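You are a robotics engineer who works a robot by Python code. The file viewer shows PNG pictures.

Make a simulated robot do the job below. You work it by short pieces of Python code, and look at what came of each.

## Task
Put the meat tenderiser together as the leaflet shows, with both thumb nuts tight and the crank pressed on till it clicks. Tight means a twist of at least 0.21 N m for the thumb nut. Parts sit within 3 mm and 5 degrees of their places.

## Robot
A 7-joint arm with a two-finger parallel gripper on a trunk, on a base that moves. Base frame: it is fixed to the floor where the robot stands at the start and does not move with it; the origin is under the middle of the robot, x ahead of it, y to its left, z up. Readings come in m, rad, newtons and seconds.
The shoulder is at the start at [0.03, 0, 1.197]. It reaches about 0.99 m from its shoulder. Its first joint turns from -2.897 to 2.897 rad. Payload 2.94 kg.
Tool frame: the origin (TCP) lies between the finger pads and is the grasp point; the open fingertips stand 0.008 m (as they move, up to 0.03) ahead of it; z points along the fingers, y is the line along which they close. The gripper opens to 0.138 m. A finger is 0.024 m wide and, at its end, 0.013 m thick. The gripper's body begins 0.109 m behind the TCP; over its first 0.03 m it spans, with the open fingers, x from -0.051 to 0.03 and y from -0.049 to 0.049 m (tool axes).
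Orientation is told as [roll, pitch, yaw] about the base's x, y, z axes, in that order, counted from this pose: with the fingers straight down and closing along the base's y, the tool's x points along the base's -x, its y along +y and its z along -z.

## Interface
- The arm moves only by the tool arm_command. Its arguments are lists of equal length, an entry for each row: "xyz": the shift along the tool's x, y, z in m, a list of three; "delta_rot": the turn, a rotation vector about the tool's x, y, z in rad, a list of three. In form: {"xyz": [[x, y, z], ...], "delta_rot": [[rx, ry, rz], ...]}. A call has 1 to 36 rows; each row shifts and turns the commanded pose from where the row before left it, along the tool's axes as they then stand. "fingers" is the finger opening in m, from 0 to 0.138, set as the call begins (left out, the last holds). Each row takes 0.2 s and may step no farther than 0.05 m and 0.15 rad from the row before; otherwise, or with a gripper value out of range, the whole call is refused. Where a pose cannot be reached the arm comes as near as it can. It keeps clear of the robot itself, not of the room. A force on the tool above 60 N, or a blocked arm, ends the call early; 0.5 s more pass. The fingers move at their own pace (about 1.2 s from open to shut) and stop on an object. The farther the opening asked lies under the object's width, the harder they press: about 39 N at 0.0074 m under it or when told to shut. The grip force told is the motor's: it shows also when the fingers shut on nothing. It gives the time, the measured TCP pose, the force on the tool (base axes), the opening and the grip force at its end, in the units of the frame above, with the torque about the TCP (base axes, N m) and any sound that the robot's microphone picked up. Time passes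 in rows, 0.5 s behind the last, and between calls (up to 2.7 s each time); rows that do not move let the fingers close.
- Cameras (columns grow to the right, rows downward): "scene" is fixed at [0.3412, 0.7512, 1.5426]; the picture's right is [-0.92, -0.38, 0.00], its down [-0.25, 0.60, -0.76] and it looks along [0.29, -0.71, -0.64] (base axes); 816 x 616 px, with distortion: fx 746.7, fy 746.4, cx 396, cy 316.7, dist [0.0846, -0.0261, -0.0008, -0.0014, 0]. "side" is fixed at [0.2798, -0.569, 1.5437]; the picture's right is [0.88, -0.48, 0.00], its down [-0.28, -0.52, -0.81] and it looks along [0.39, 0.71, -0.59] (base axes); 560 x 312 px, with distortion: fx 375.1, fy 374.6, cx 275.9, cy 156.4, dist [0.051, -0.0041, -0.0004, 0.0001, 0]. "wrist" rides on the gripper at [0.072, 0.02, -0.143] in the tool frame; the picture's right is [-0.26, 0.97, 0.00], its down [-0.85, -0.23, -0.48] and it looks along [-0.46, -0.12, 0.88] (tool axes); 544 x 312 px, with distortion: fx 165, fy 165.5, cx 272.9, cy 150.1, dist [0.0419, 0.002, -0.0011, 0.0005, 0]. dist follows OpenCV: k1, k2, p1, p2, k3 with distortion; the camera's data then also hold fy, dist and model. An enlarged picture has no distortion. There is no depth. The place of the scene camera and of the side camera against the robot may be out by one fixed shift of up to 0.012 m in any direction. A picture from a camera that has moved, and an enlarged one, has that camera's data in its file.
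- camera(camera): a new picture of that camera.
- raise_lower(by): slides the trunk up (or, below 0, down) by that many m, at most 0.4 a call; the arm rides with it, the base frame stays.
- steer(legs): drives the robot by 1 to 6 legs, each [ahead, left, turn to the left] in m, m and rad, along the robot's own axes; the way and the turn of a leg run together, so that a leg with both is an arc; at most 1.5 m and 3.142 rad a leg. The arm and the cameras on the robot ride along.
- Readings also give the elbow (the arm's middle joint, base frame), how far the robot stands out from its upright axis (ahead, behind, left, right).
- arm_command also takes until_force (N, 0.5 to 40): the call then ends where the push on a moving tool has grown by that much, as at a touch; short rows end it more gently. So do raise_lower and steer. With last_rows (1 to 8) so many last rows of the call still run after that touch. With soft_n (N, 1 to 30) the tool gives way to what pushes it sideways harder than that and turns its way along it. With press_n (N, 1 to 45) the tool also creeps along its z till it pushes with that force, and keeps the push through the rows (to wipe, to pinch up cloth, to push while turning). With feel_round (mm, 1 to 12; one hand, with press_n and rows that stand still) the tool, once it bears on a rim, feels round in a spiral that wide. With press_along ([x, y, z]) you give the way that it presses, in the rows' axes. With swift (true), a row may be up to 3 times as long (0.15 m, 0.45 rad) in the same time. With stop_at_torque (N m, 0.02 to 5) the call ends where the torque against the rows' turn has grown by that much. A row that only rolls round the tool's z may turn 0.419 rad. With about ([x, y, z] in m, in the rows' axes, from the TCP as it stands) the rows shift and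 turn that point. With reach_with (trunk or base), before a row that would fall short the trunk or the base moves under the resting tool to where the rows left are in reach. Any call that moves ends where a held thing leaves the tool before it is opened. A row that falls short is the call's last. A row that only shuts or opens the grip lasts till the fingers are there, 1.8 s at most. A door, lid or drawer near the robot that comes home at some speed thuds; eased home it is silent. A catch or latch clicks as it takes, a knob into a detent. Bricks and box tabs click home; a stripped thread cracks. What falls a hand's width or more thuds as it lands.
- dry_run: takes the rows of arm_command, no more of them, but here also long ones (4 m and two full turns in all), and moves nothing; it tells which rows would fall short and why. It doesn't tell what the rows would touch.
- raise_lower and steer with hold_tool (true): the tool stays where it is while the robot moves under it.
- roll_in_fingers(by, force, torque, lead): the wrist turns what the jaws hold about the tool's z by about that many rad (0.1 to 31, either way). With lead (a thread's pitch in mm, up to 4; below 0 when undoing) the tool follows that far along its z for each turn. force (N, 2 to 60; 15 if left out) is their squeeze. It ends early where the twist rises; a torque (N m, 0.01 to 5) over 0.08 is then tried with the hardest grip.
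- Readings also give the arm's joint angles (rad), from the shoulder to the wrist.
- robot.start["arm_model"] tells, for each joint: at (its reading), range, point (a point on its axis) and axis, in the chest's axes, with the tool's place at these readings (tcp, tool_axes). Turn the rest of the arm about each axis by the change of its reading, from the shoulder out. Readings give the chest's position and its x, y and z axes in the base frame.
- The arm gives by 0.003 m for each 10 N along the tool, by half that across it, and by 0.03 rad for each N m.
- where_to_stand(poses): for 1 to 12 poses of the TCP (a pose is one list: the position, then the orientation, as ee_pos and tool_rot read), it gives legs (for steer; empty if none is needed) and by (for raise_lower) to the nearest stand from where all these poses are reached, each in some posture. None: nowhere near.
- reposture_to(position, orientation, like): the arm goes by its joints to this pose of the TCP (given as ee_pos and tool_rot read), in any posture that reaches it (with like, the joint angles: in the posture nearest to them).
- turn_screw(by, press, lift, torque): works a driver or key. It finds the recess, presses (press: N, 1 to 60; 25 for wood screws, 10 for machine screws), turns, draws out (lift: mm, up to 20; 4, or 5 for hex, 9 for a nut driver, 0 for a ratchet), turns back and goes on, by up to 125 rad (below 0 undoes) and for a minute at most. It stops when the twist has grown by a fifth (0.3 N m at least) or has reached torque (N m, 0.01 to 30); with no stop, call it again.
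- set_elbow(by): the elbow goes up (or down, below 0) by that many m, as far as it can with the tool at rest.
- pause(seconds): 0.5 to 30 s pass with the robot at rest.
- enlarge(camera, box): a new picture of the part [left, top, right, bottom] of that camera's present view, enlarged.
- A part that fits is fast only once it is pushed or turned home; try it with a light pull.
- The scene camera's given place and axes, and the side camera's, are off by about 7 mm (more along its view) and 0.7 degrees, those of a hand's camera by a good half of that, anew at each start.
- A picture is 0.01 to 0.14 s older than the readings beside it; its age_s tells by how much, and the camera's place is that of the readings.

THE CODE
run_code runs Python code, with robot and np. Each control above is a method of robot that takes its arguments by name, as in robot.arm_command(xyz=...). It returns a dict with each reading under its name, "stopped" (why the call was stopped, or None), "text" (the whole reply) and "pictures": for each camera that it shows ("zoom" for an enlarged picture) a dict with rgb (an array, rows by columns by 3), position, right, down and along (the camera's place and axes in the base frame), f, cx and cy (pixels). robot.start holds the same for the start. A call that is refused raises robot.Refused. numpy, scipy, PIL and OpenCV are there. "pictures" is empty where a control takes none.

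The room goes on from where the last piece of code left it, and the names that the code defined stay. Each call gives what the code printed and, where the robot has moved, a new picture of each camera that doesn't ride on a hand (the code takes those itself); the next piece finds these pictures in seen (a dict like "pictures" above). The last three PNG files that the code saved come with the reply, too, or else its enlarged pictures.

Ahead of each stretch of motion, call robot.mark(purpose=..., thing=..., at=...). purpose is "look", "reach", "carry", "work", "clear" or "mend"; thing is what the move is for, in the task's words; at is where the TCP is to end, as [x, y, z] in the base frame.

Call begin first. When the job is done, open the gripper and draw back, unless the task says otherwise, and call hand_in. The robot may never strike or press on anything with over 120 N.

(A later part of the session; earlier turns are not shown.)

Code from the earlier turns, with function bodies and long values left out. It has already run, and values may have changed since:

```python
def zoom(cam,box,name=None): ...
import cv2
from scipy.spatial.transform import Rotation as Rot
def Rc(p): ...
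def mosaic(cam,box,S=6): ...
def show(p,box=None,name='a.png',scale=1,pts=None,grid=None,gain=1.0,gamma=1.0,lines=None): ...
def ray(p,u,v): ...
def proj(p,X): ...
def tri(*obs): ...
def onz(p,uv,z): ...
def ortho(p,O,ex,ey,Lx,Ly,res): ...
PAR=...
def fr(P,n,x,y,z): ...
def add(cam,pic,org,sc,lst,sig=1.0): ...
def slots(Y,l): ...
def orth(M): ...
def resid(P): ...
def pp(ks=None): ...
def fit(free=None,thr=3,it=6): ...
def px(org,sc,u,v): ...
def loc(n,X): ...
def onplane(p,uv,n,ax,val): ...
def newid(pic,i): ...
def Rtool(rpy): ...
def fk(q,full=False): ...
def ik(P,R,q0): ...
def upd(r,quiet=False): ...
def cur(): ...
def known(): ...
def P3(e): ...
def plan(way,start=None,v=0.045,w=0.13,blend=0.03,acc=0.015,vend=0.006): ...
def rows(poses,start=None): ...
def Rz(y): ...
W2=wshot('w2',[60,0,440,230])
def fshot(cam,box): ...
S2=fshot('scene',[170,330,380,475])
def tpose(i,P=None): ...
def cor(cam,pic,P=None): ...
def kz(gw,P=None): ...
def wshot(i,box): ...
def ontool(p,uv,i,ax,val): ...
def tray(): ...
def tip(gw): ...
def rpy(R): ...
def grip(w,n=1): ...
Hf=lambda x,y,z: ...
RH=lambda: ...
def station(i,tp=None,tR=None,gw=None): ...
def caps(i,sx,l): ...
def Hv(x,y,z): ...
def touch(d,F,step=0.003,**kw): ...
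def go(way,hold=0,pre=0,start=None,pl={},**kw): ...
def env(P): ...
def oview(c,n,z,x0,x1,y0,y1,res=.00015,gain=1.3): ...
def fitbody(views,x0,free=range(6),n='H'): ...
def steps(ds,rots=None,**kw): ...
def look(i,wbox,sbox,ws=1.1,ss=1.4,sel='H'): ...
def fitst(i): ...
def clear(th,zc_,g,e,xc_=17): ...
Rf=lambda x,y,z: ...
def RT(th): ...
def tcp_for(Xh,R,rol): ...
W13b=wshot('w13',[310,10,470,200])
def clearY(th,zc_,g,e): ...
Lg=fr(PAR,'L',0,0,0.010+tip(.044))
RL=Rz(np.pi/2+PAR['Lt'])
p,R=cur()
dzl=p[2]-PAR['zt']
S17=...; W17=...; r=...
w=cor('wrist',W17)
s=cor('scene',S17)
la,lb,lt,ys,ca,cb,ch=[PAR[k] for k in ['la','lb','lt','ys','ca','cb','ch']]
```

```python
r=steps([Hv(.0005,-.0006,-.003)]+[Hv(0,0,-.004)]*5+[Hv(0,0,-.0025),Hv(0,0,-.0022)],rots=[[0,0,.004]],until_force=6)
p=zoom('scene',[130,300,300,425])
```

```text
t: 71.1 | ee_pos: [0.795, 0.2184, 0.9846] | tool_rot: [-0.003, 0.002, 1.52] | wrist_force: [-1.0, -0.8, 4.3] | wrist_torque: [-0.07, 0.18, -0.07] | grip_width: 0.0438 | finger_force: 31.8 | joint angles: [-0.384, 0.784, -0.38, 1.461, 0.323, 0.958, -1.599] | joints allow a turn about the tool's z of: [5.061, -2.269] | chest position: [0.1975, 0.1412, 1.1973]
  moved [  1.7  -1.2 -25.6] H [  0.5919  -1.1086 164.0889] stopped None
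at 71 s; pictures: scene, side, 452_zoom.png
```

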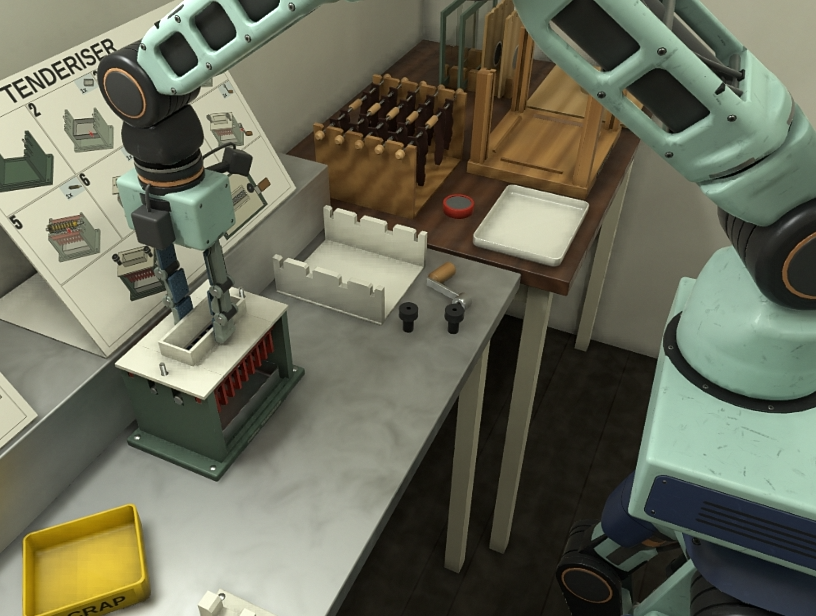

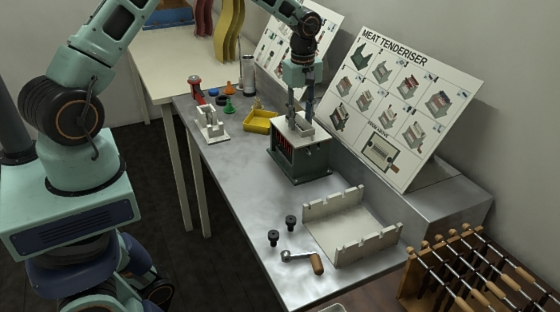

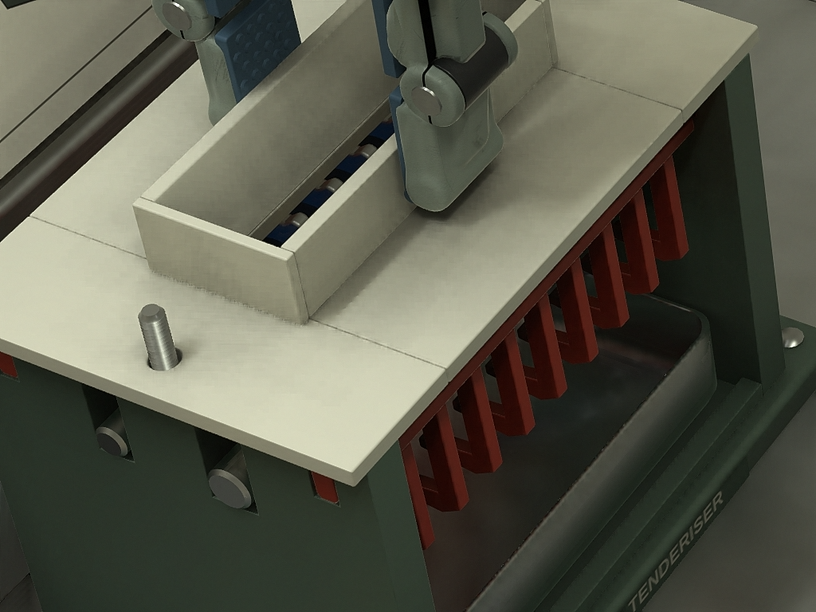

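```python
add('wrist',W13b,(0,0),1.1,[('V(N2x,N2y,zt+nh)',(670,829))])
fit(free=['N1x','N1y','N2x','N2y','nh']);pp(['N1x','N1y','N2x','N2y','nh'])
p,R=cur()
robot.mark(purpose='clear',thing='lid',at=(p+[0,0,.04]).tolist())
r=grip(0.052)
Ng=np.array([PAR['N2x'],PAR['N2y'],PAR['zt']+0.028+tip(.028)])
robot.mark(purpose='reach',thing='first thumb nut',at=Ng.tolist())
p,R=cur()
r=go([(p+[0,0,.045],None),(Ng+[0,0,0.14],None),(Ng,None)],pl=dict(blend=[0.022,0.08],vend=0.004,acc=0.012))
W18=wshot('w18',[225,95,315,180]);show(W18,None,'a.png',scale=2,gain=1.5,pts=proj(cor('wrist',W18),[P3('V(N2x,N2y,zt+nh)')]))
```

```text
rms 0.6375993998353029
N1x=628.3±0.1; N1y=-15.3±0.1; N2x=566.8±0.1; N2y=-37.4±0.1; nh=39.7±0.1
t: 72.5 | ee_pos: [0.7949, 0.2185, 0.9846] | tool_rot: [-0.003, 0.002, 1.52] | wrist_force: [0.1, -0.2, 0.1] | mean force: [-0.23, 0.24, -0.21] | wrist_torque: [0.01, 0.01, 0.0] | grip_width: 0.052 | finger_force: 0.1 | joint angles: [-0.384, 0.782, -0.379, 1.463, 0.323, 0.956, -1.599] | joints allow a turn about the tool's z of: [5.061, -2.269] | chest position: [0.198, 0.1413, 1.1972]
t: 75.8 | ee_pos: [0.5651, -0.0364, 0.8731] | tool_rot: [-0.001, 0.002, 1.52] | wrist_force: [0.2, -0.2, 0.0] | wrist_torque: [-0.03, 0.02, -0.06] | grip_width: 0.052 | finger_force: 0.1 | joint angles: [0.248, 0.654, -0.267, 2.197, 0.49, 0.344, -2.445] | joints allow a turn about the tool's z of: [6.109, -2.094] | chest position: [0.198, 0.1412, 1.1975]
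  rows 15 err mm [-1.659   1.0162 -3.7975] stopped None
at 76 s; pictures: scene, side, a.png
```

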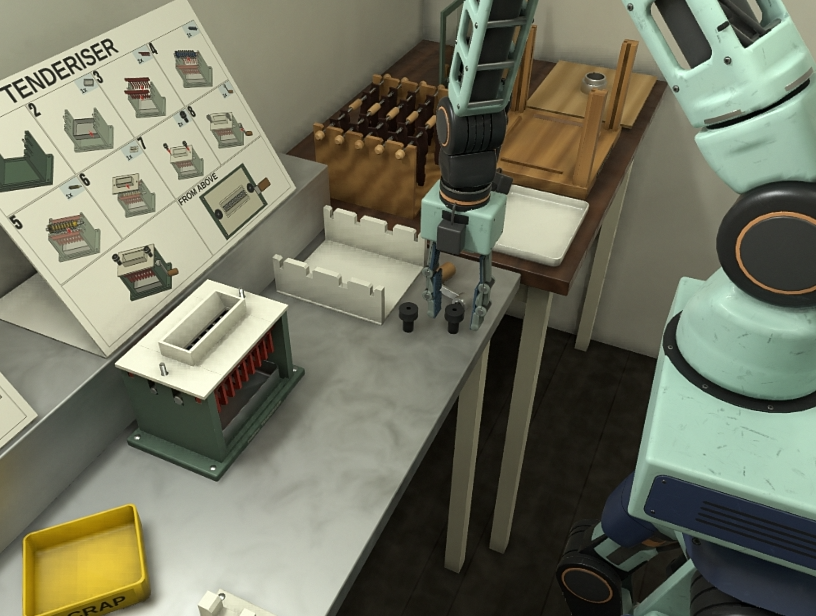

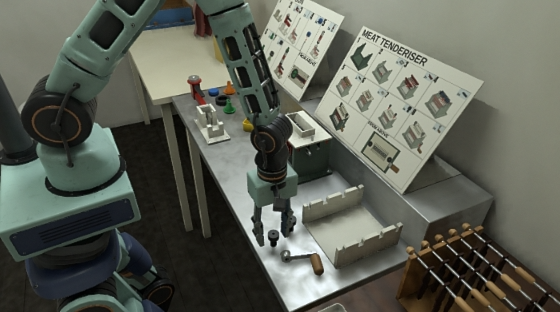

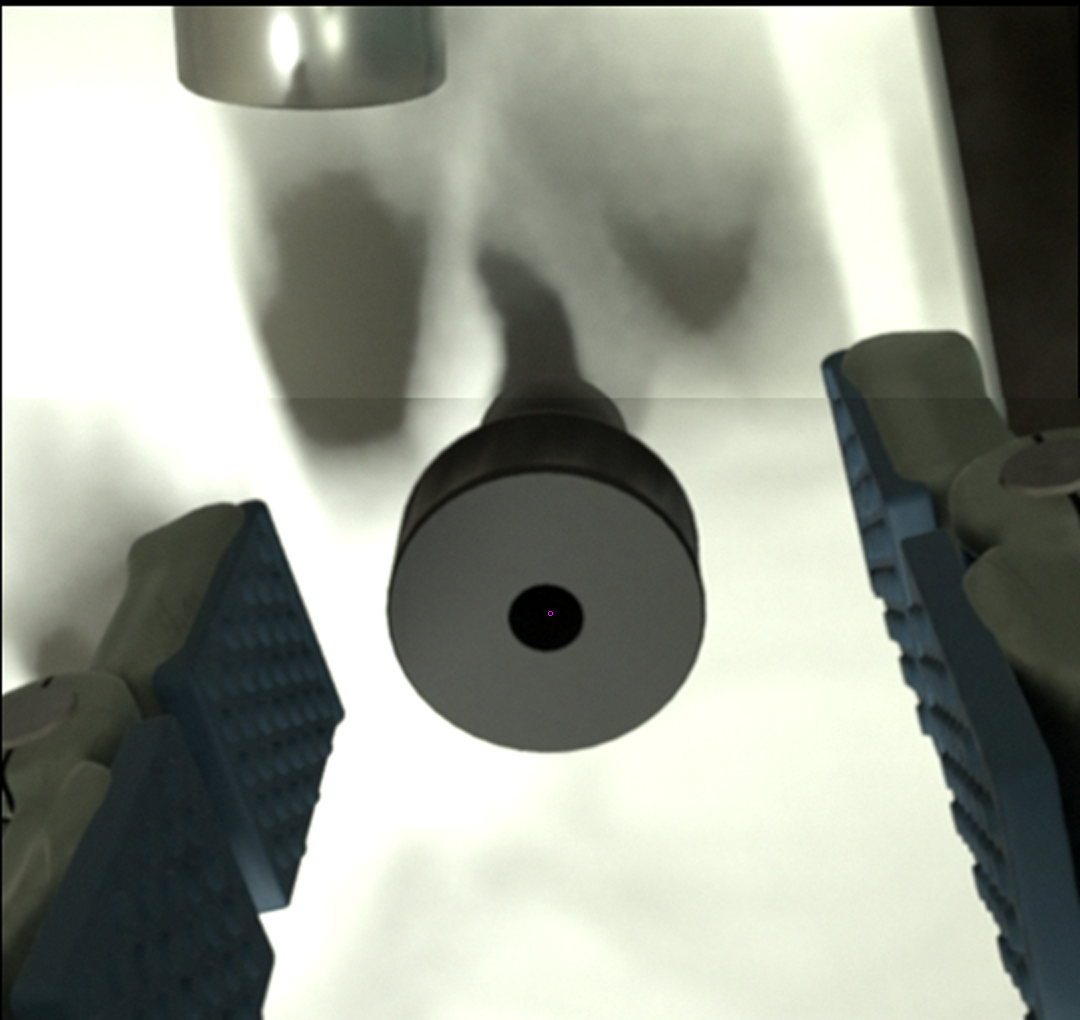

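```python
add('wrist',W18,(0,0),2,[('V(N2x,N2y,zt+nh)',(546,618))])
S18=fshot('scene',[390,255,526,357]);show(S18,None,'b.png',scale=1.4,gain=1.4)
W18b=wshot('w18',[130,0,300,200]);show(W18b,None,'a.png',scale=1.1,grid=100,pts=proj(cor('wrist',W18b),[P3(e) for e in known() if e[0] in 'RV']))
```

```text
at 76 s; pictures: b.png, a.png
```

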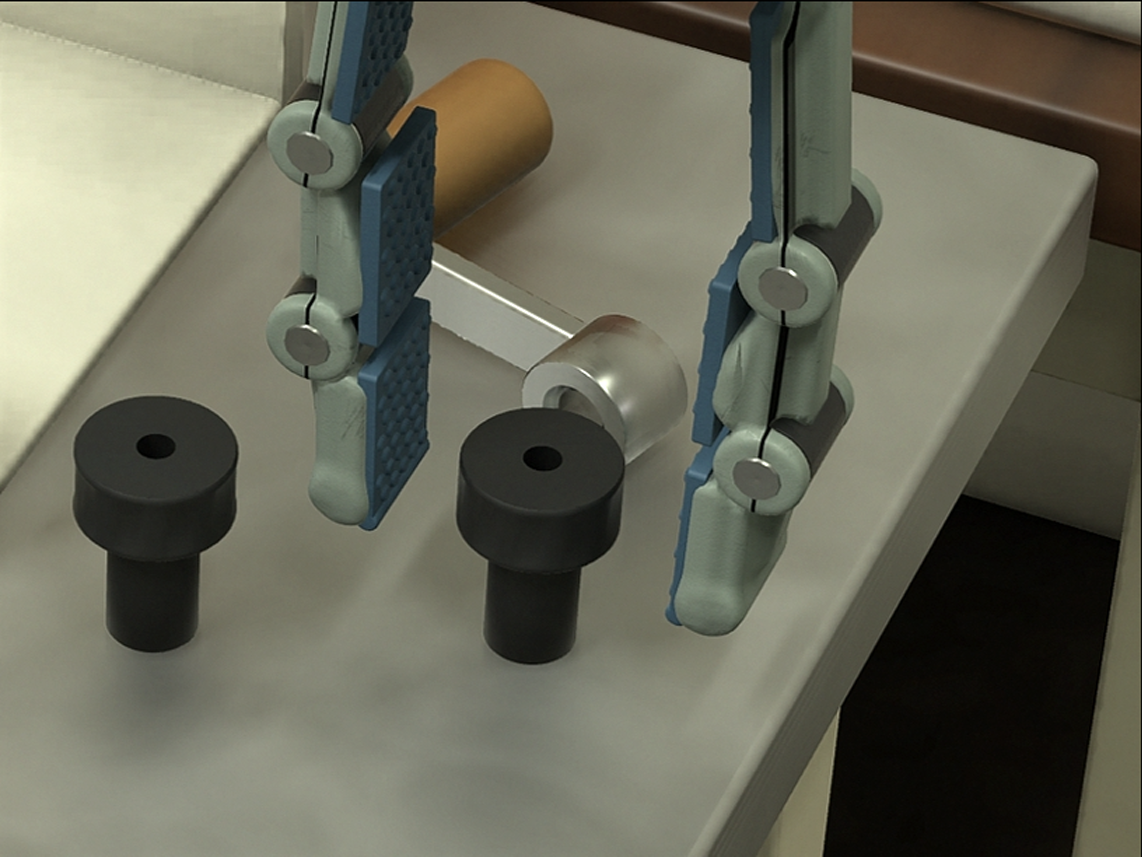

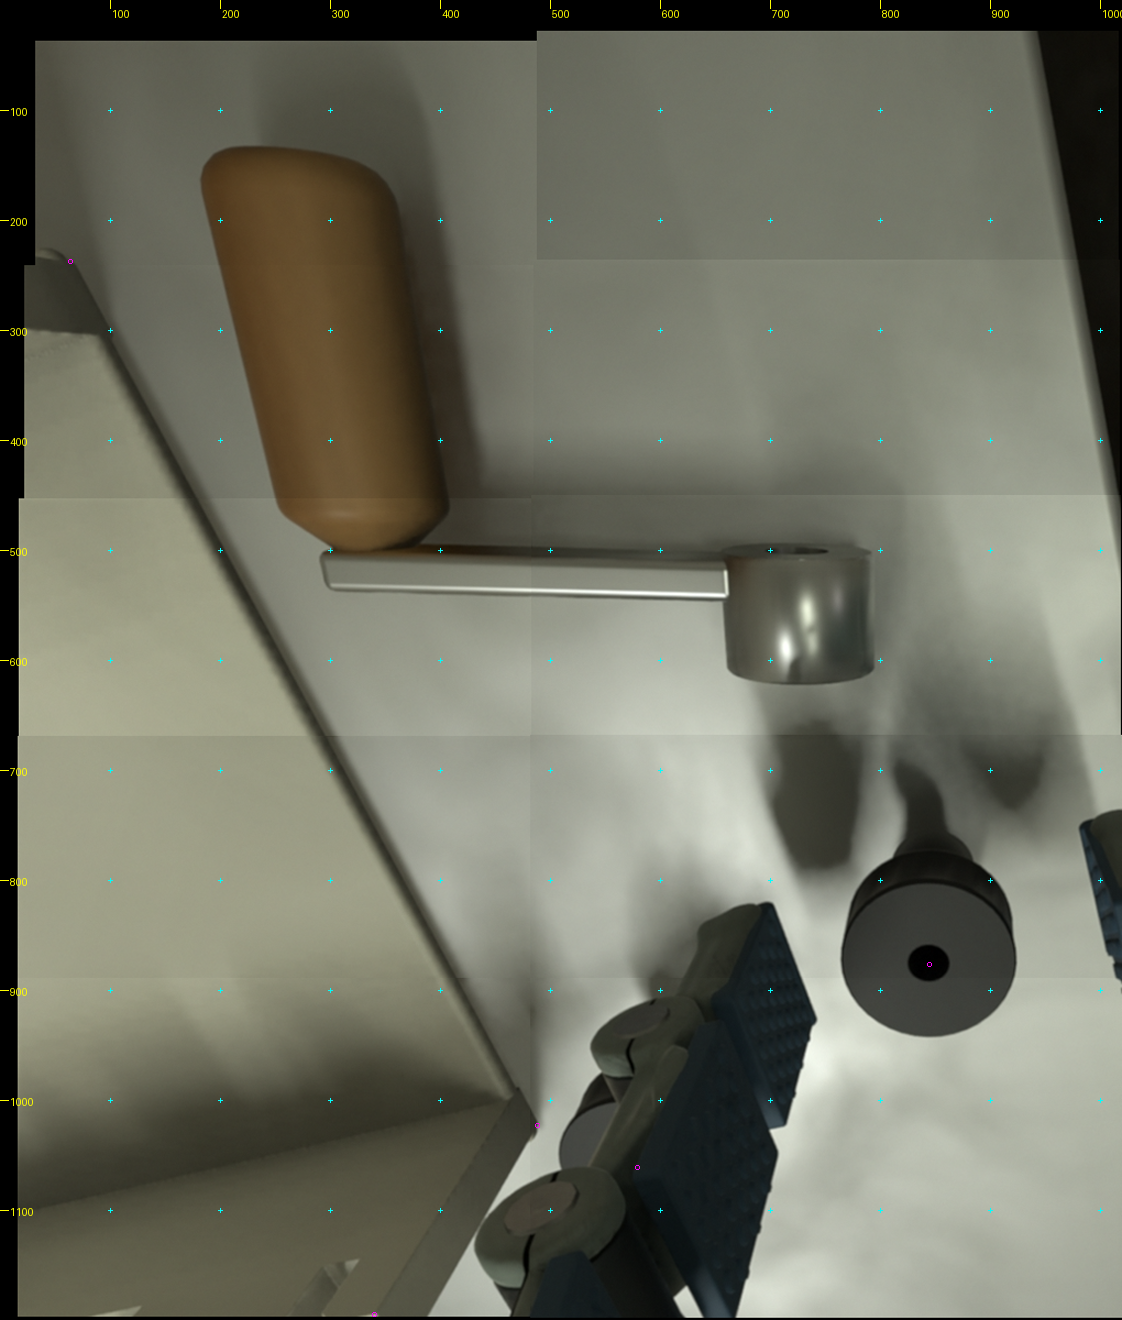

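```python
add('scene',S18,(0,0),1.4,caps('w18',-1,[(309,153),(306,346),(783,289),(756,480)]),1.5)
st=fitst('w18');d=Ng-st[0];print(d*1000)
r=steps([d,[0,0,0],[0,0,0]],fingers=0.019)
W19=wshot('w19',[225,110,315,162]);show(W19,None,'a.png',scale=2,gain=1.5,pts=proj(cor('wrist',W19),[P3("T('w19',0,0,%f)"%(cur()[0][2]-PAR['zt']-PAR['nh']))]))
print(cur()[0]-Ng)
```

```text
rms 0.642066061576285
tool [-215.0798 -268.5553   52.6993] [-0.0005  0.0019  0.0044]
w18px=-0.3±0.1; w18py=-0.3±0.2; w18pz=0.1±0.2
[ 1.9433 -0.7531  3.6872]
t: 77.2 | ee_pos: [0.5681, -0.038, 0.8763] | tool_rot: [-0.003, 0.002, 1.52] | wrist_force: [0.2, -0.7, 0.0] | mean force: [0.01, -0.39, 0.42] | wrist_torque: [0.01, 0.01, 0.01] | grip_width: 0.0281 | finger_force: 30.8 | joint angles: [0.243, 0.646, -0.274, 2.192, 0.483, 0.358, -2.44] | joints allow a turn about the tool's z of: [6.109, -2.094] | chest position: [0.198, 0.1412, 1.1975]
  moved [ 3.  -1.6  3.2] H [-211.7264 -269.7078   55.7889] stopped None
[ 0.0013 -0.0006 -0.0006]
at 77 s; pictures: scene, side, a.png
```

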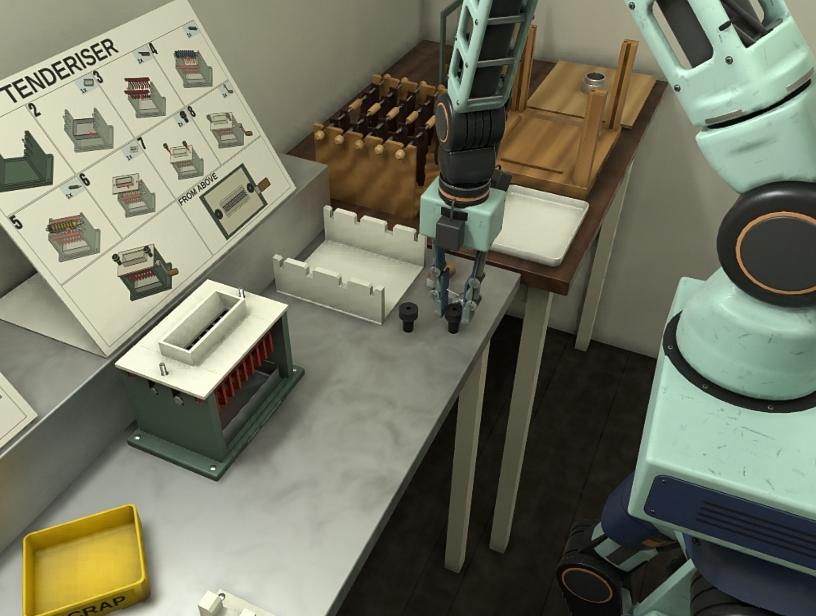

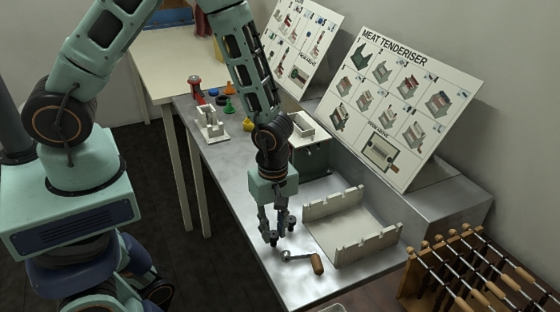

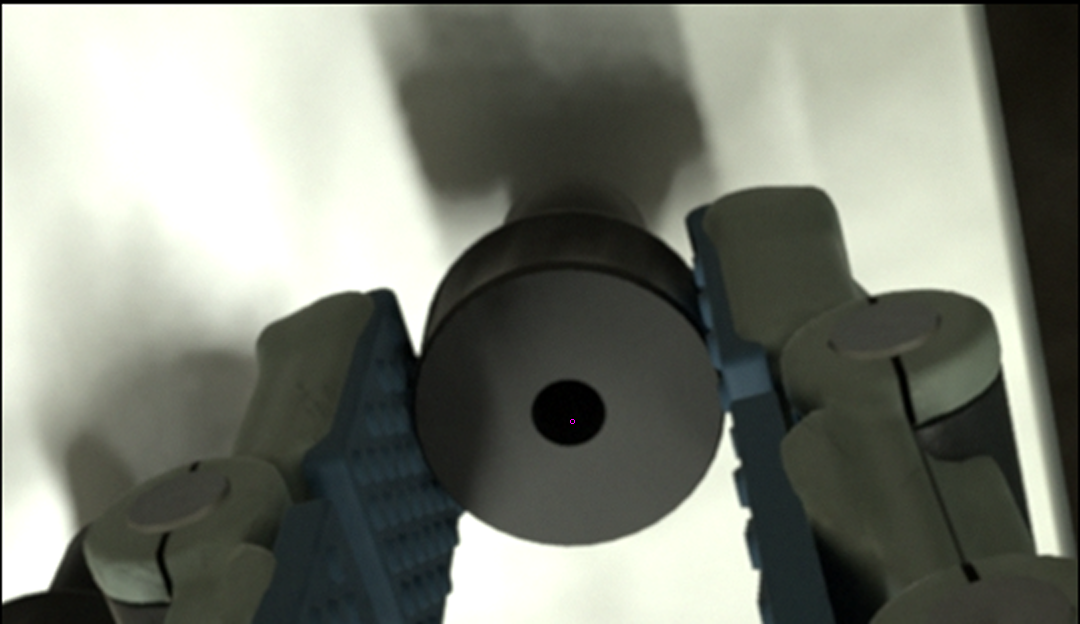

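```python
p,R=cur();dzn=0.0562
robot.mark(purpose='carry',thing='first thumb nut',at=Hf(0,ys,PAR['zs']+dzn).tolist())
r=go([(p+[0,0,.175],None),(Hf(0,ys+.0007,dzn+.175),RH()),(Hf(0,ys+.0007,dzn+.151),RH())],start=(p,Rz(1.519)),pl=dict(blend=[0.12,0.02],v=0.045,acc=0.012,vend=.004))
W20,S20=look('w20',[190,0,340,170],[95,285,231,387])
D20=fshot('side',[245,85,338,137]);show(D20,None,'c.png',scale=2,gain=1.4)
print(loc('H',cur()[0])*1000)
```

```text
t: 81.0 | ee_pos: [0.799, 0.2985, 1.0282] | tool_rot: [-0.003, 0.006, 1.511] | wrist_force: [-0.1, -0.6, -0.9] | wrist_torque: [-0.04, 0.01, 0.0] | grip_width: 0.0281 | finger_force: 38.6 | joint angles: [-0.485, 0.768, -0.358, 1.333, 0.276, 1.087, -1.417] | joints allow a turn about the tool's z of: [4.887, -2.269] | chest position: [0.198, 0.1413, 1.197]
  rows 16 err mm [0.3295 3.4119 0.4889] stopped None
[  0.1396  79.0899 207.6889]
at 81 s; pictures: scene, side, a.png, b.png, c.png
```

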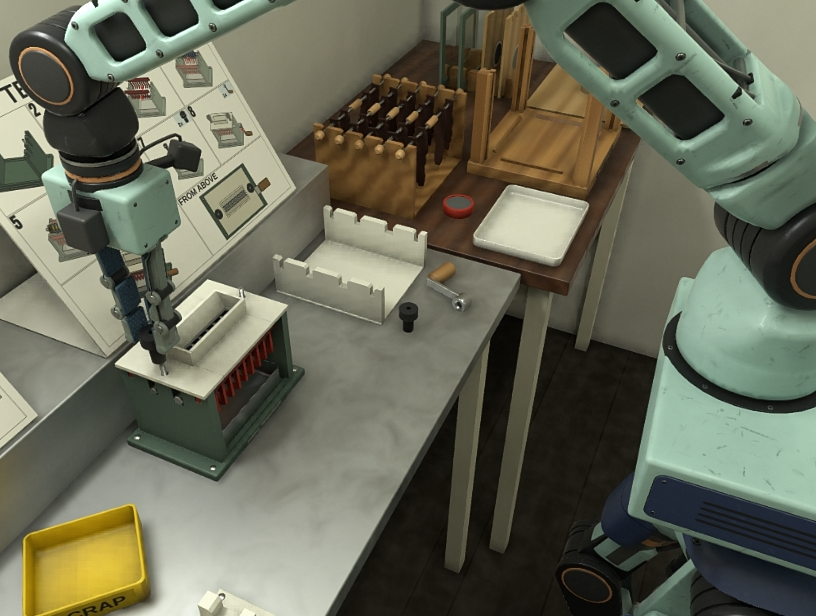

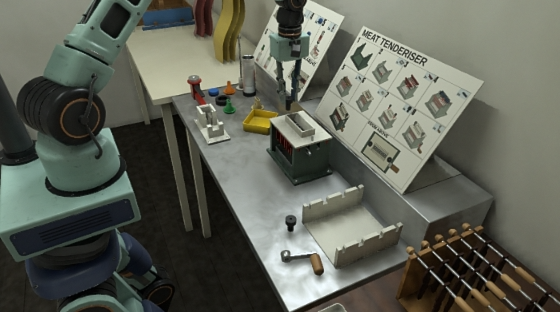

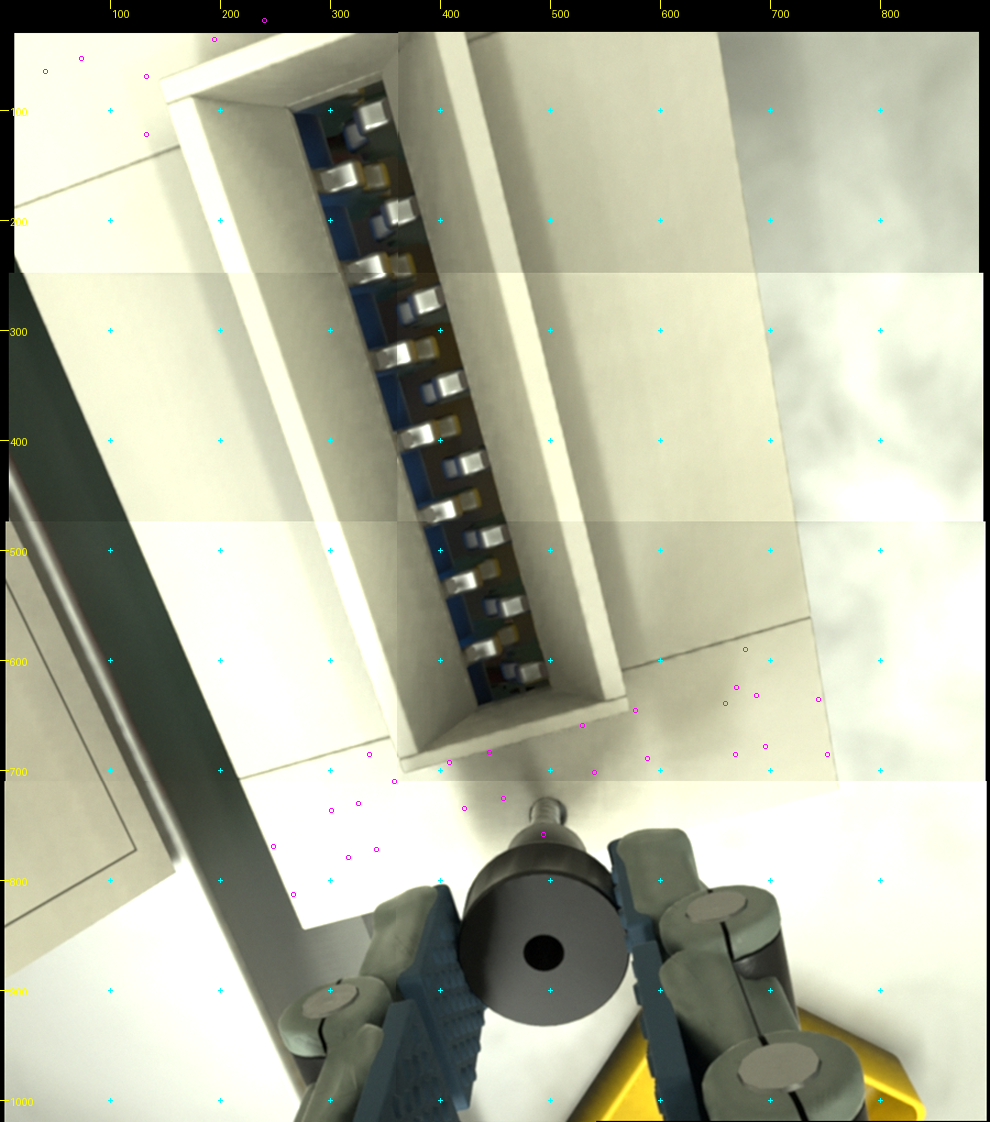

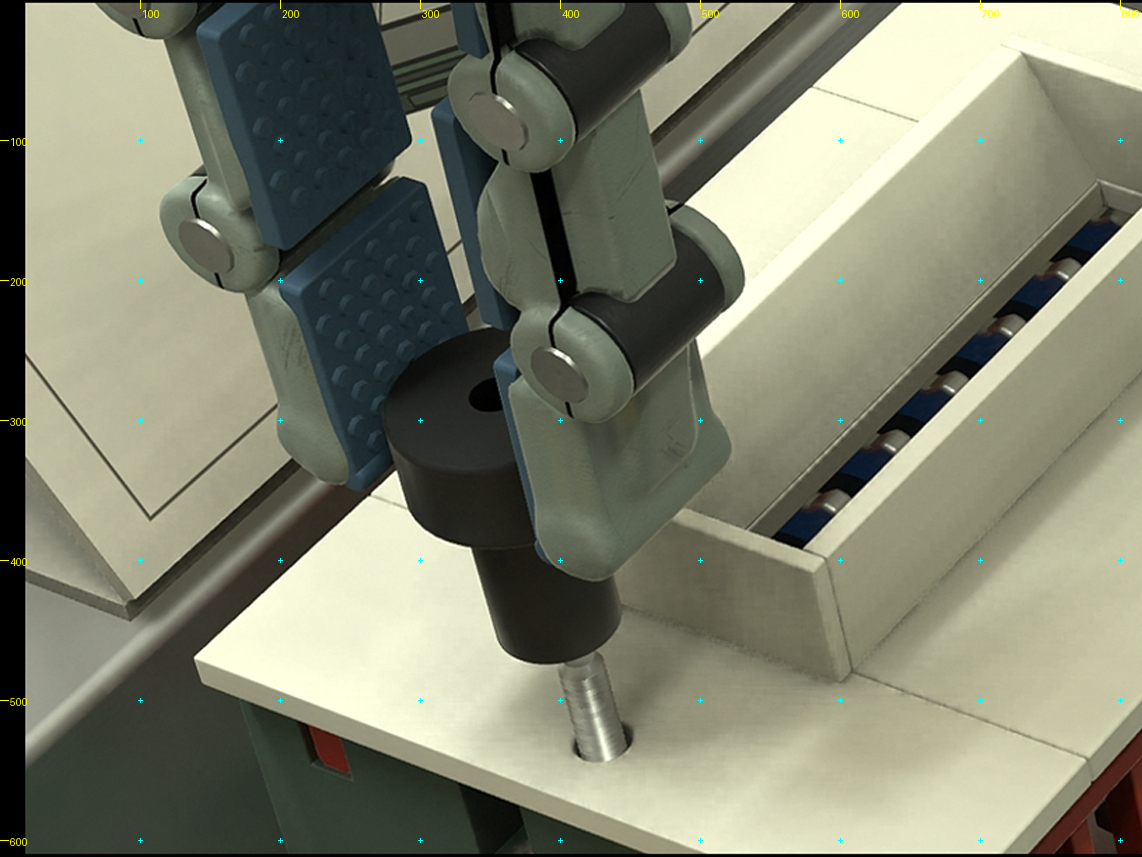

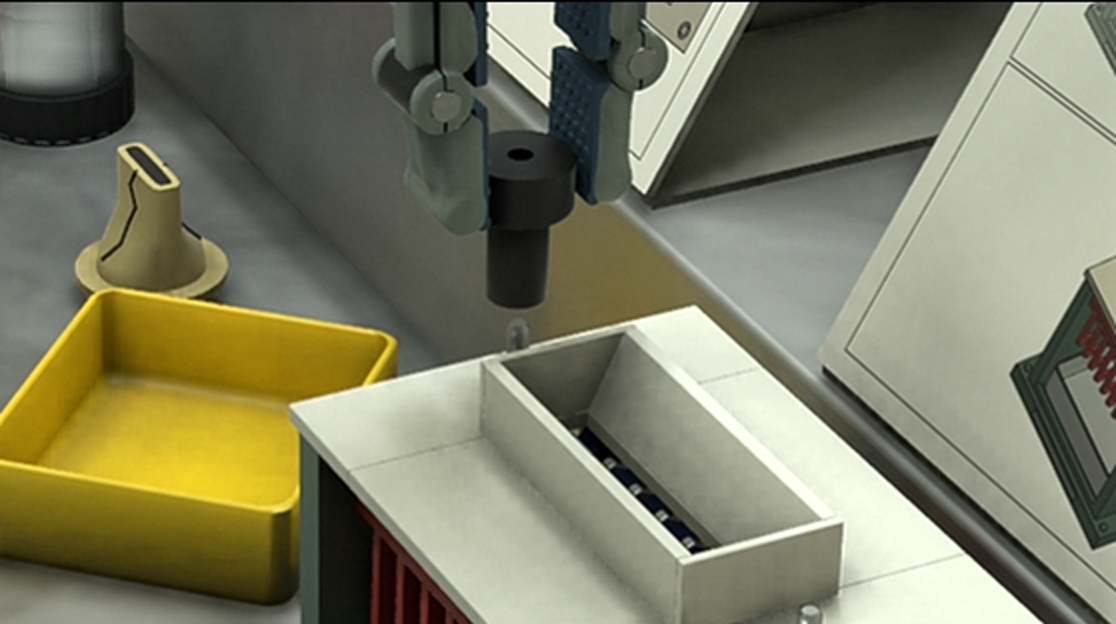

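```python
add('scene',S20,(0,0),1.4,caps('w20',-1,[None,(206,245),(498,122),(559,374)]),2)
add('side',D20,(0,0),2,caps('w20',1,[None,(643,63),None,(446,106)]),1)
st=fitst('w20');s=cor('scene',S20);d=cor('side',D20);w=cor('wrist',W20)
X,e=tri((s,px((0,0),1.4,493,395)),(d,px((0,0),2,520,154)),(w,px((0,0),1.1,543,953)));print(loc('H',X)*1000,e,st[1].T@(X-st[0])*1000)
X,e=tri((s,px((0,0),1.4,559,619)),(d,px((0,0),2,516.5,290)));print(loc('H',X)*1000,e)
def circ(C,r,R=np.eye(3)):
    a=np.linspace(0,2*np.pi,48);return C+np.c_[r*np.cos(a),r*np.sin(a),0*a]@R.T
show(S20,[300,380,520,580],'a.png',scale=4,gain=1.8,lines=[proj(s,circ(X,.0076))])
show(D20,[210,110,310,190],'b.png',scale=8,gain=1.8,lines=[proj(d,circ(X,.0076))])
```

```text
rms 0.6421119041894459
tool [  0.2025  77.1769 208.7859] [-0.002   0.0059 -0.0046]
w20px=-0.0±0.2; w20py=-1.9±0.2; w20pz=1.1±0.2
[  0.4645  76.7533 191.8459] [np.float64(9.95872093701627e-05), np.float64(0.0001628812634501857), np.float64(0.00018228776457528844)] [ 0.3223 -0.2301 16.9426]
[  0.0232  76.6562 152.9826] [np.float64(0.00016414767196490325), np.float64(0.00016414767196506282)]
at 81 s; pictures: a.png, b.png
```

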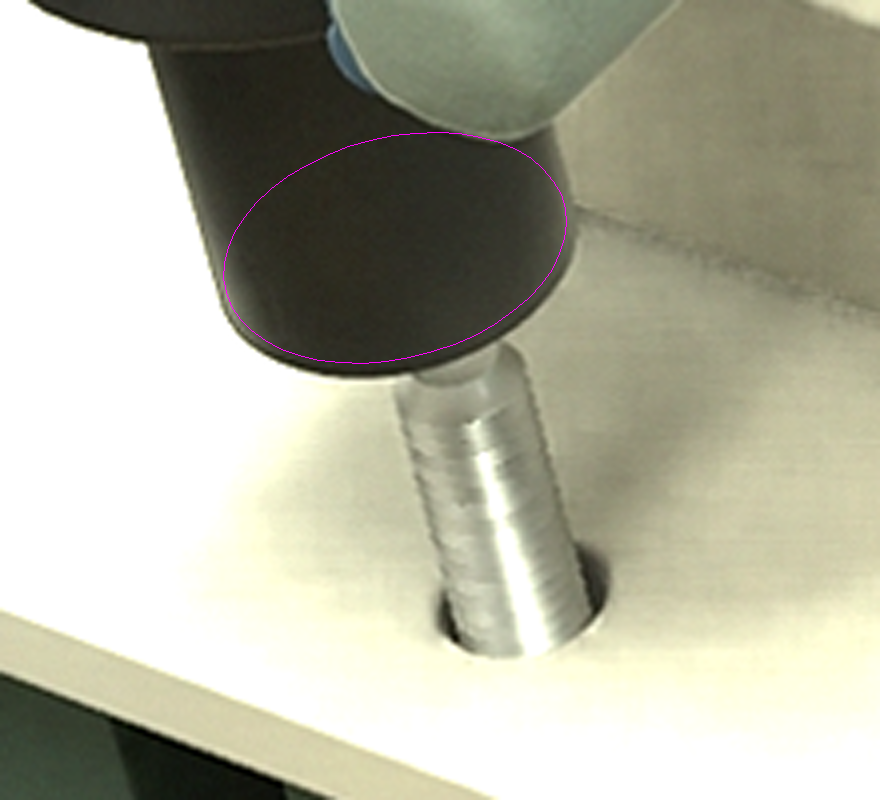

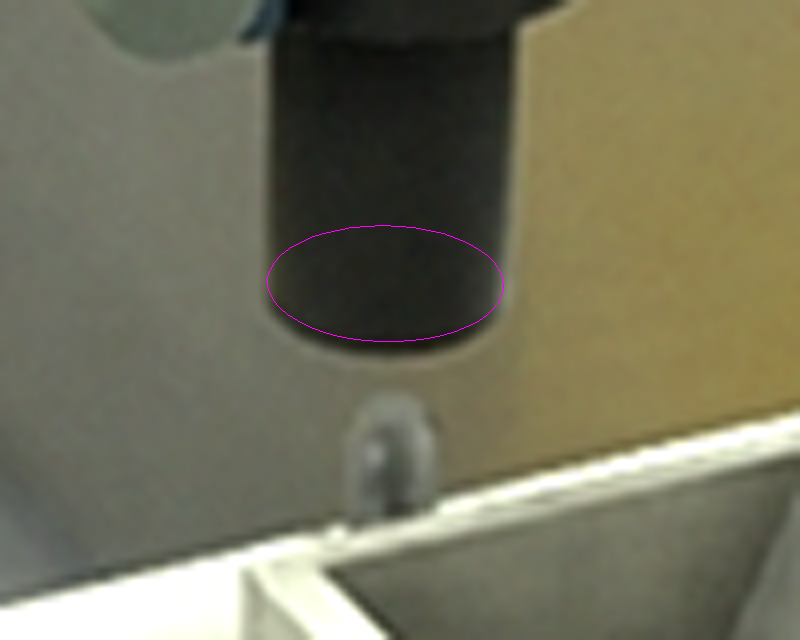

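```python
r=steps([Hv(-.0002,-.0012,-.002),Hv(0,-.0004,-.003)]+[Hv(0,0,-.002)]*9,until_force=4)
print(r['text'].split('\n')[0])
p=zoom('scene',[95,295,231,397])
```

```text
t: 83.9 | ee_pos: [0.7986, 0.295, 1.0106] | tool_rot: [-0.005, 0.004, 1.513] | wrist_force: [0.1, 0.1, 0.8] | wrist_torque: [-0.02, -0.06, -0.01] | grip_width: 0.0281 | finger_force: 38.6 | joint angles: [-0.478, 0.787, -0.347, 1.353, 0.278, 1.045, -1.422] | joints allow a turn about the tool's z of: [4.887, -2.269] | chest position: [0.1979, 0.1413, 1.197] | stopped in row 11: the force on the tool changed by as much as was asked; the commanded pose now lies on the row's line, as far along as the tool got
  moved [ -0.4  -3.5 -17.6] H [ -0.0655  75.5731 190.0889] stopped stopped in row 11: the force on the tool changed by as much as was asked; the commanded pose now lies on the row's line, as far along as the tool got
t: 83.9
at 84 s; pictures: scene, side, 486_zoom.png
```

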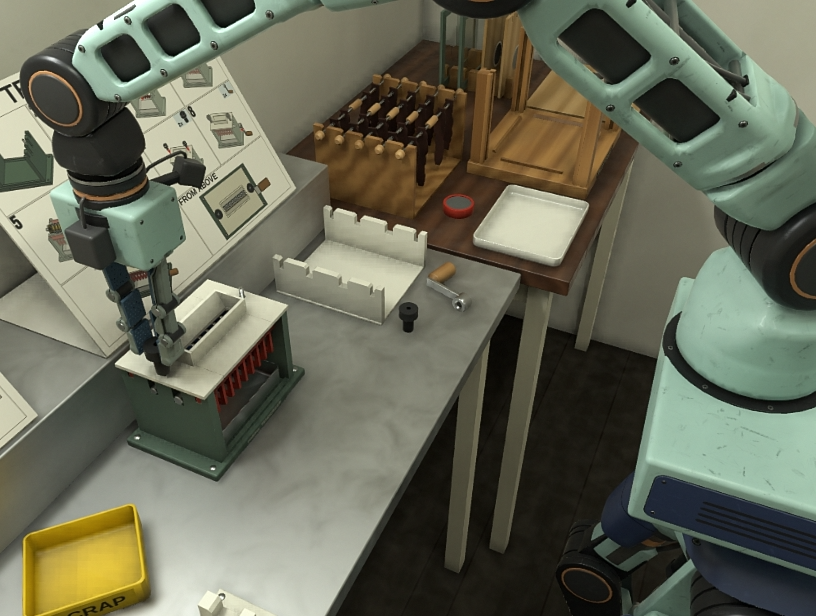

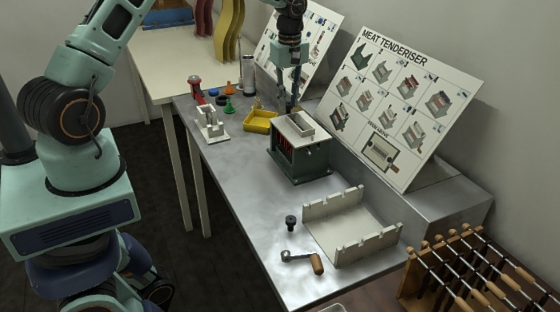

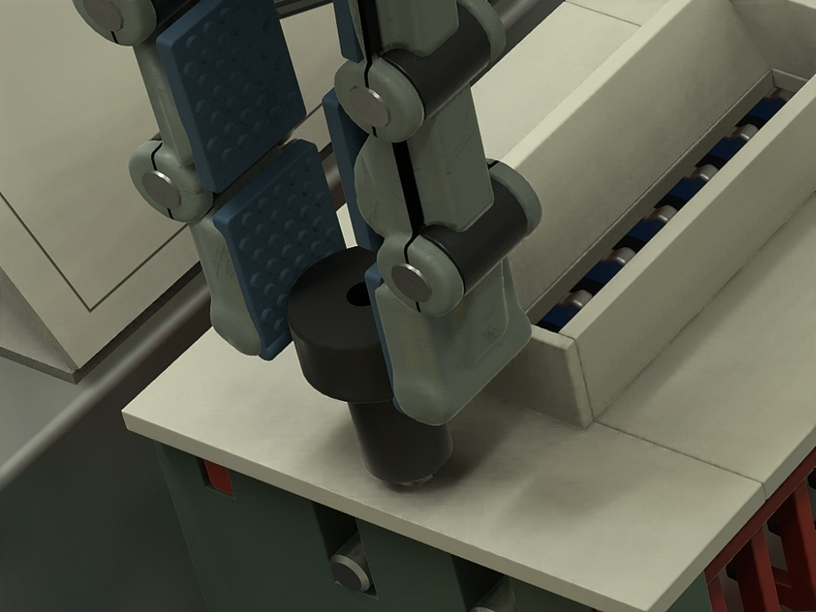

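```python
w2=cor('wrist',W2);C=Hf(0,ys,0);v=w2['position']-C;v[2]=0;v/=np.linalg.norm(v)
zz=np.arange(.127,.142,.00005)
for ang in (-.9,-.5,.5,.9):
    vv=Rot.from_rotvec([0,0,ang]).apply(v)
    q=proj(w2,[C+vv*.003+[0,0,z] for z in zz]).astype(np.float32)
    g=cv2.remap(W2['rgb'].mean(2).astype(np.float32),q[None,:,0],q[None,:,1],cv2.INTER_CUBIC)[0]
    g=g-np.polyval(np.polyfit(zz-zz.mean(),g,3),zz-zz.mean())
    ps=np.arange(.0006,.003,.00002);A=[abs((g*np.hanning(len(g))*np.exp(2j*np.pi*zz/p)).sum()) for p in ps];print(ps[np.argmax(A)]*1000)
```

```text
1.0000000000000009
1.0000000000000009
1.0000000000000009
1.020000000000001
at 84 s; pictures: none, as the robot has not moved
```

```python
robot.mark(purpose='work',thing='first thumb nut',at=Hf(0,ys,PAR['h']+PAR['lt']+dzn).tolist())
r=upd(robot.roll_in_fingers(by=31,lead=1.0,torque=0.32))
print(loc('H',cur()[0])*1000)
p=zoom('scene',[95,295,231,397])
```

```text
t: 138.7 | ee_pos: [0.7997, 0.2944, 1.0075] | tool_rot: [-0.002, -0.003, -1.109] | wrist_force: [-0.4, 0.6, 0.7] | mean force: [-0.04, 0.4, 0.05] | wrist_torque: [-0.02, 0.0, -0.01] | grip_width: 0.0418 | finger_force: 0.0 | joint angles: [-0.429, 0.785, -0.269, 1.349, 0.216, 1.037, 1.236] | chest position: [0.198, 0.1413, 1.197] | fingers rolled: 25.237 | strokes: 10 | stopped: the twist at the wrist rose to the torque asked for
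[  1.0661  75.0351 186.9889]
at 139 s; pictures: scene, side, 489_zoom.png
```

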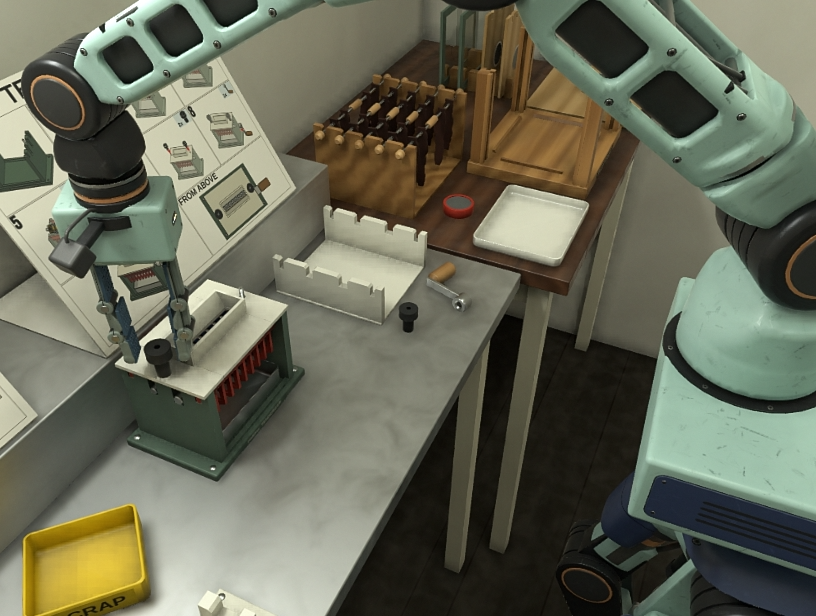

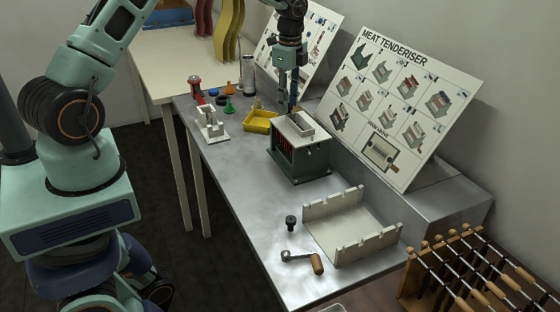

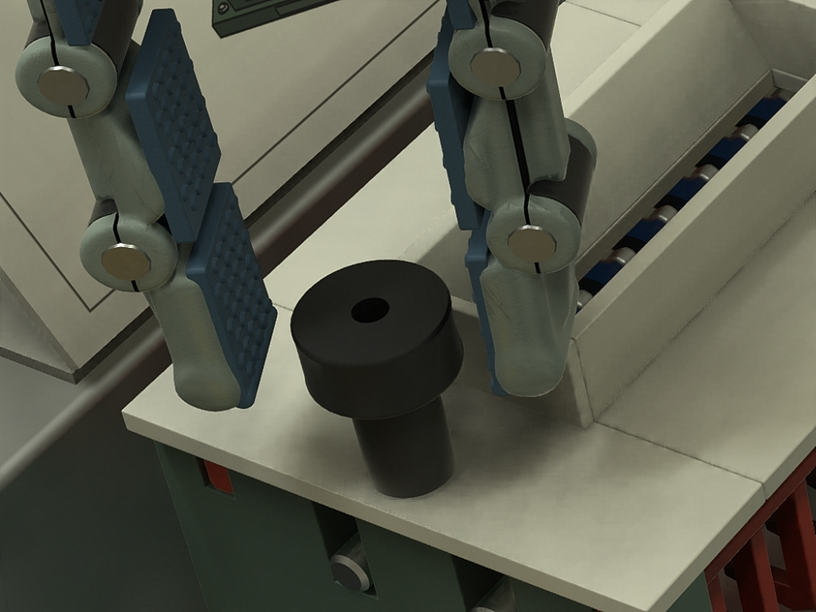

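```python
s=cor('scene',p);print(onplane(s,(370,310),'H',1,ys)*1000,(PAR['h']+PAR['lt']+PAR['nh'])*1000)
show(p,[280,240,520,520],'a.png',scale=3,gain=2,lines=[proj(s,circ(Hf(0,ys,PAR['h']+PAR['lt']),.0077)),proj(s,circ(Hf(0,ys,PAR['h']+PAR['lt']+PAR['nh']),.014))])
C21=mosaic('scene',[390,235,526,337]);show(C21,[200,120,520,480],'b.png',scale=3.5,gain=1.5,grid=50)
```

```text
[  0.1436  74.965  169.4019] 168.60456125737107
at 141 s; pictures: a.png, b.png
```

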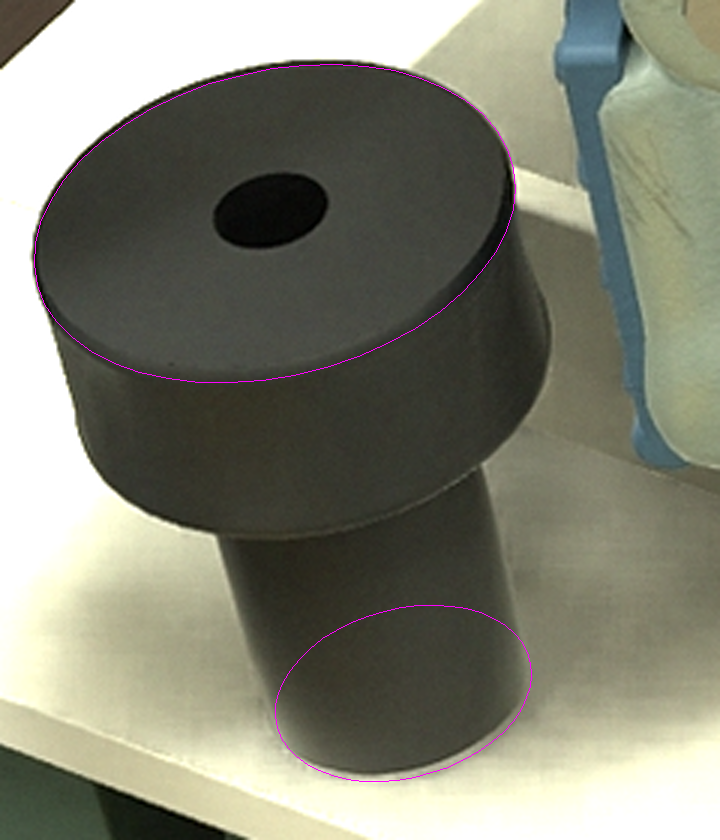

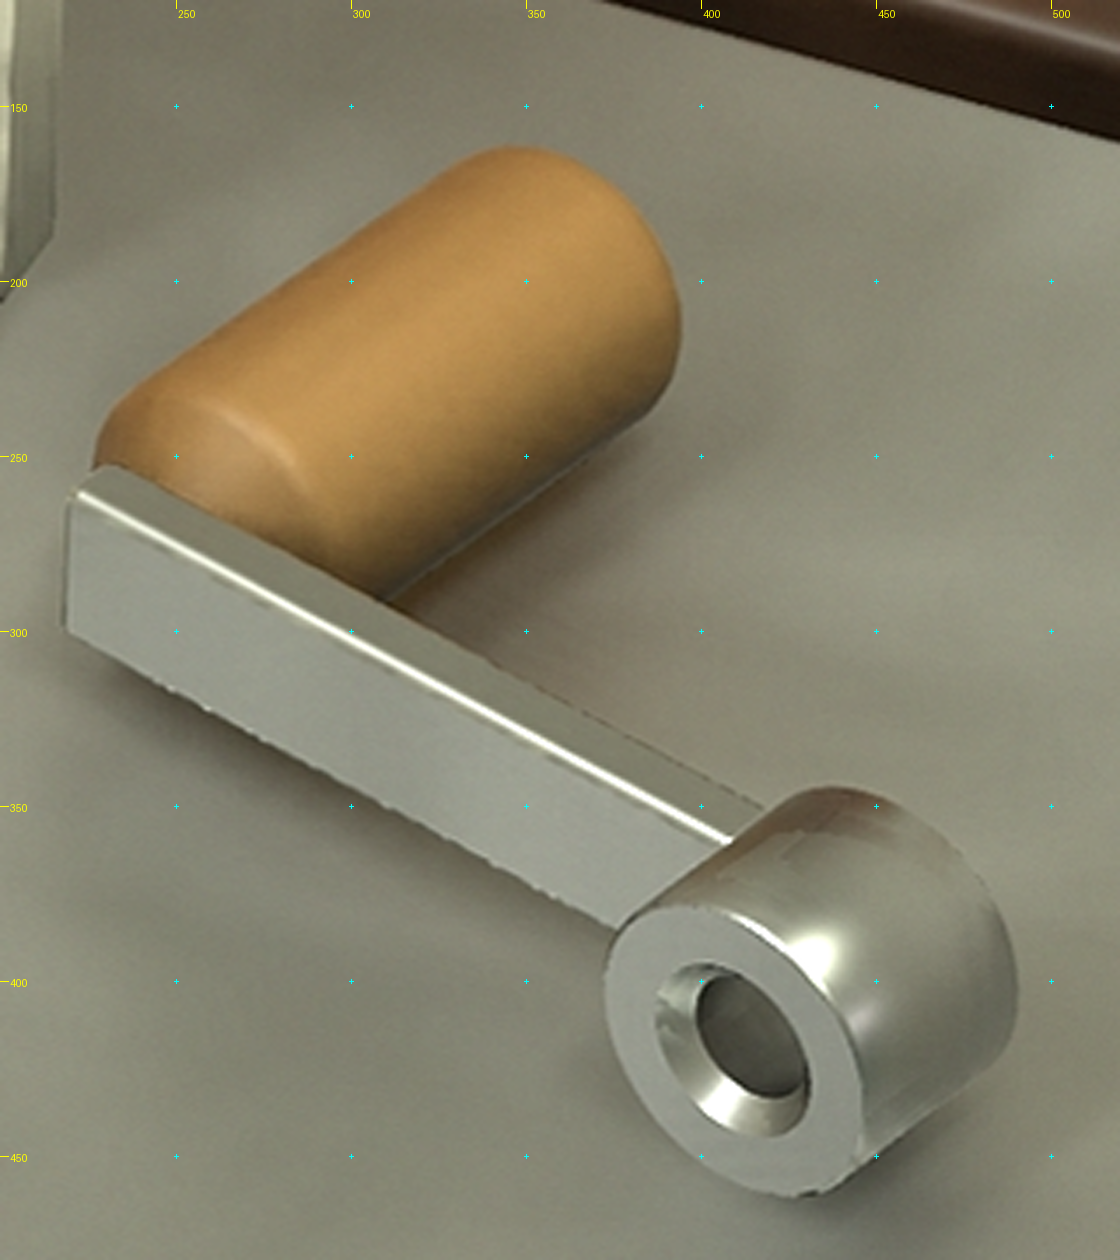

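```python
c2=cor('scene',S2)
print('box',[ontool(c2,px((0,0),1.2,*uv),'w2',0,-.051)*1000 for uv in [(372,290),(585,342)]])
p,R=cur()
Ng=np.array([PAR['N1x'],PAR['N1y'],PAR['zt']+0.028+tip(.028)]);RN=Rz(0.8)
robot.mark(purpose='reach',thing='second thumb nut',at=Ng.tolist())
r=go([(p+[0,0,.045],None),(Ng+[0,0.01,0.155],Rz(0.55)),(Ng+[0,0,.06],RN),(Ng,RN)],start=(p,Rz(-1.109)),pl=dict(blend=[0.025,0.07,0.03],vend=0.004,acc=0.012))
W22=wshot('w22',[225,110,315,162]);show(W22,None,'a.png',scale=2,gain=1.5,pts=proj(cor('wrist',W22),[P3('V(N1x,N1y,zt+nh)')]))
S22=fshot('scene',[345,255,481,357]);show(S22,None,'b.png',scale=1.4,gain=1.4)
```

```text
box [array([ -51.    ,  -13.8365, -122.0009]), array([ -51.    ,   15.2349, -122.8975])]
t: 145.9 | ee_pos: [0.6277, -0.0181, 0.8779] | tool_rot: [-0.004, 0.003, 0.805] | wrist_force: [-0.4, -0.4, 0.4] | wrist_torque: [0.03, 0.01, -0.01] | grip_width: 0.0418 | finger_force: 0.1 | joint angles: [0.393, 0.684, 0.021, 2.035, -0.04, 0.419, -1.141] | joints allow a turn about the tool's z of: [5.061, -2.793] | chest position: [0.198, 0.1412, 1.197]
  rows 21 err mm [-0.6002 -2.8341  1.0025] stopped None
at 146 s; pictures: scene, side, a.png, b.png
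```

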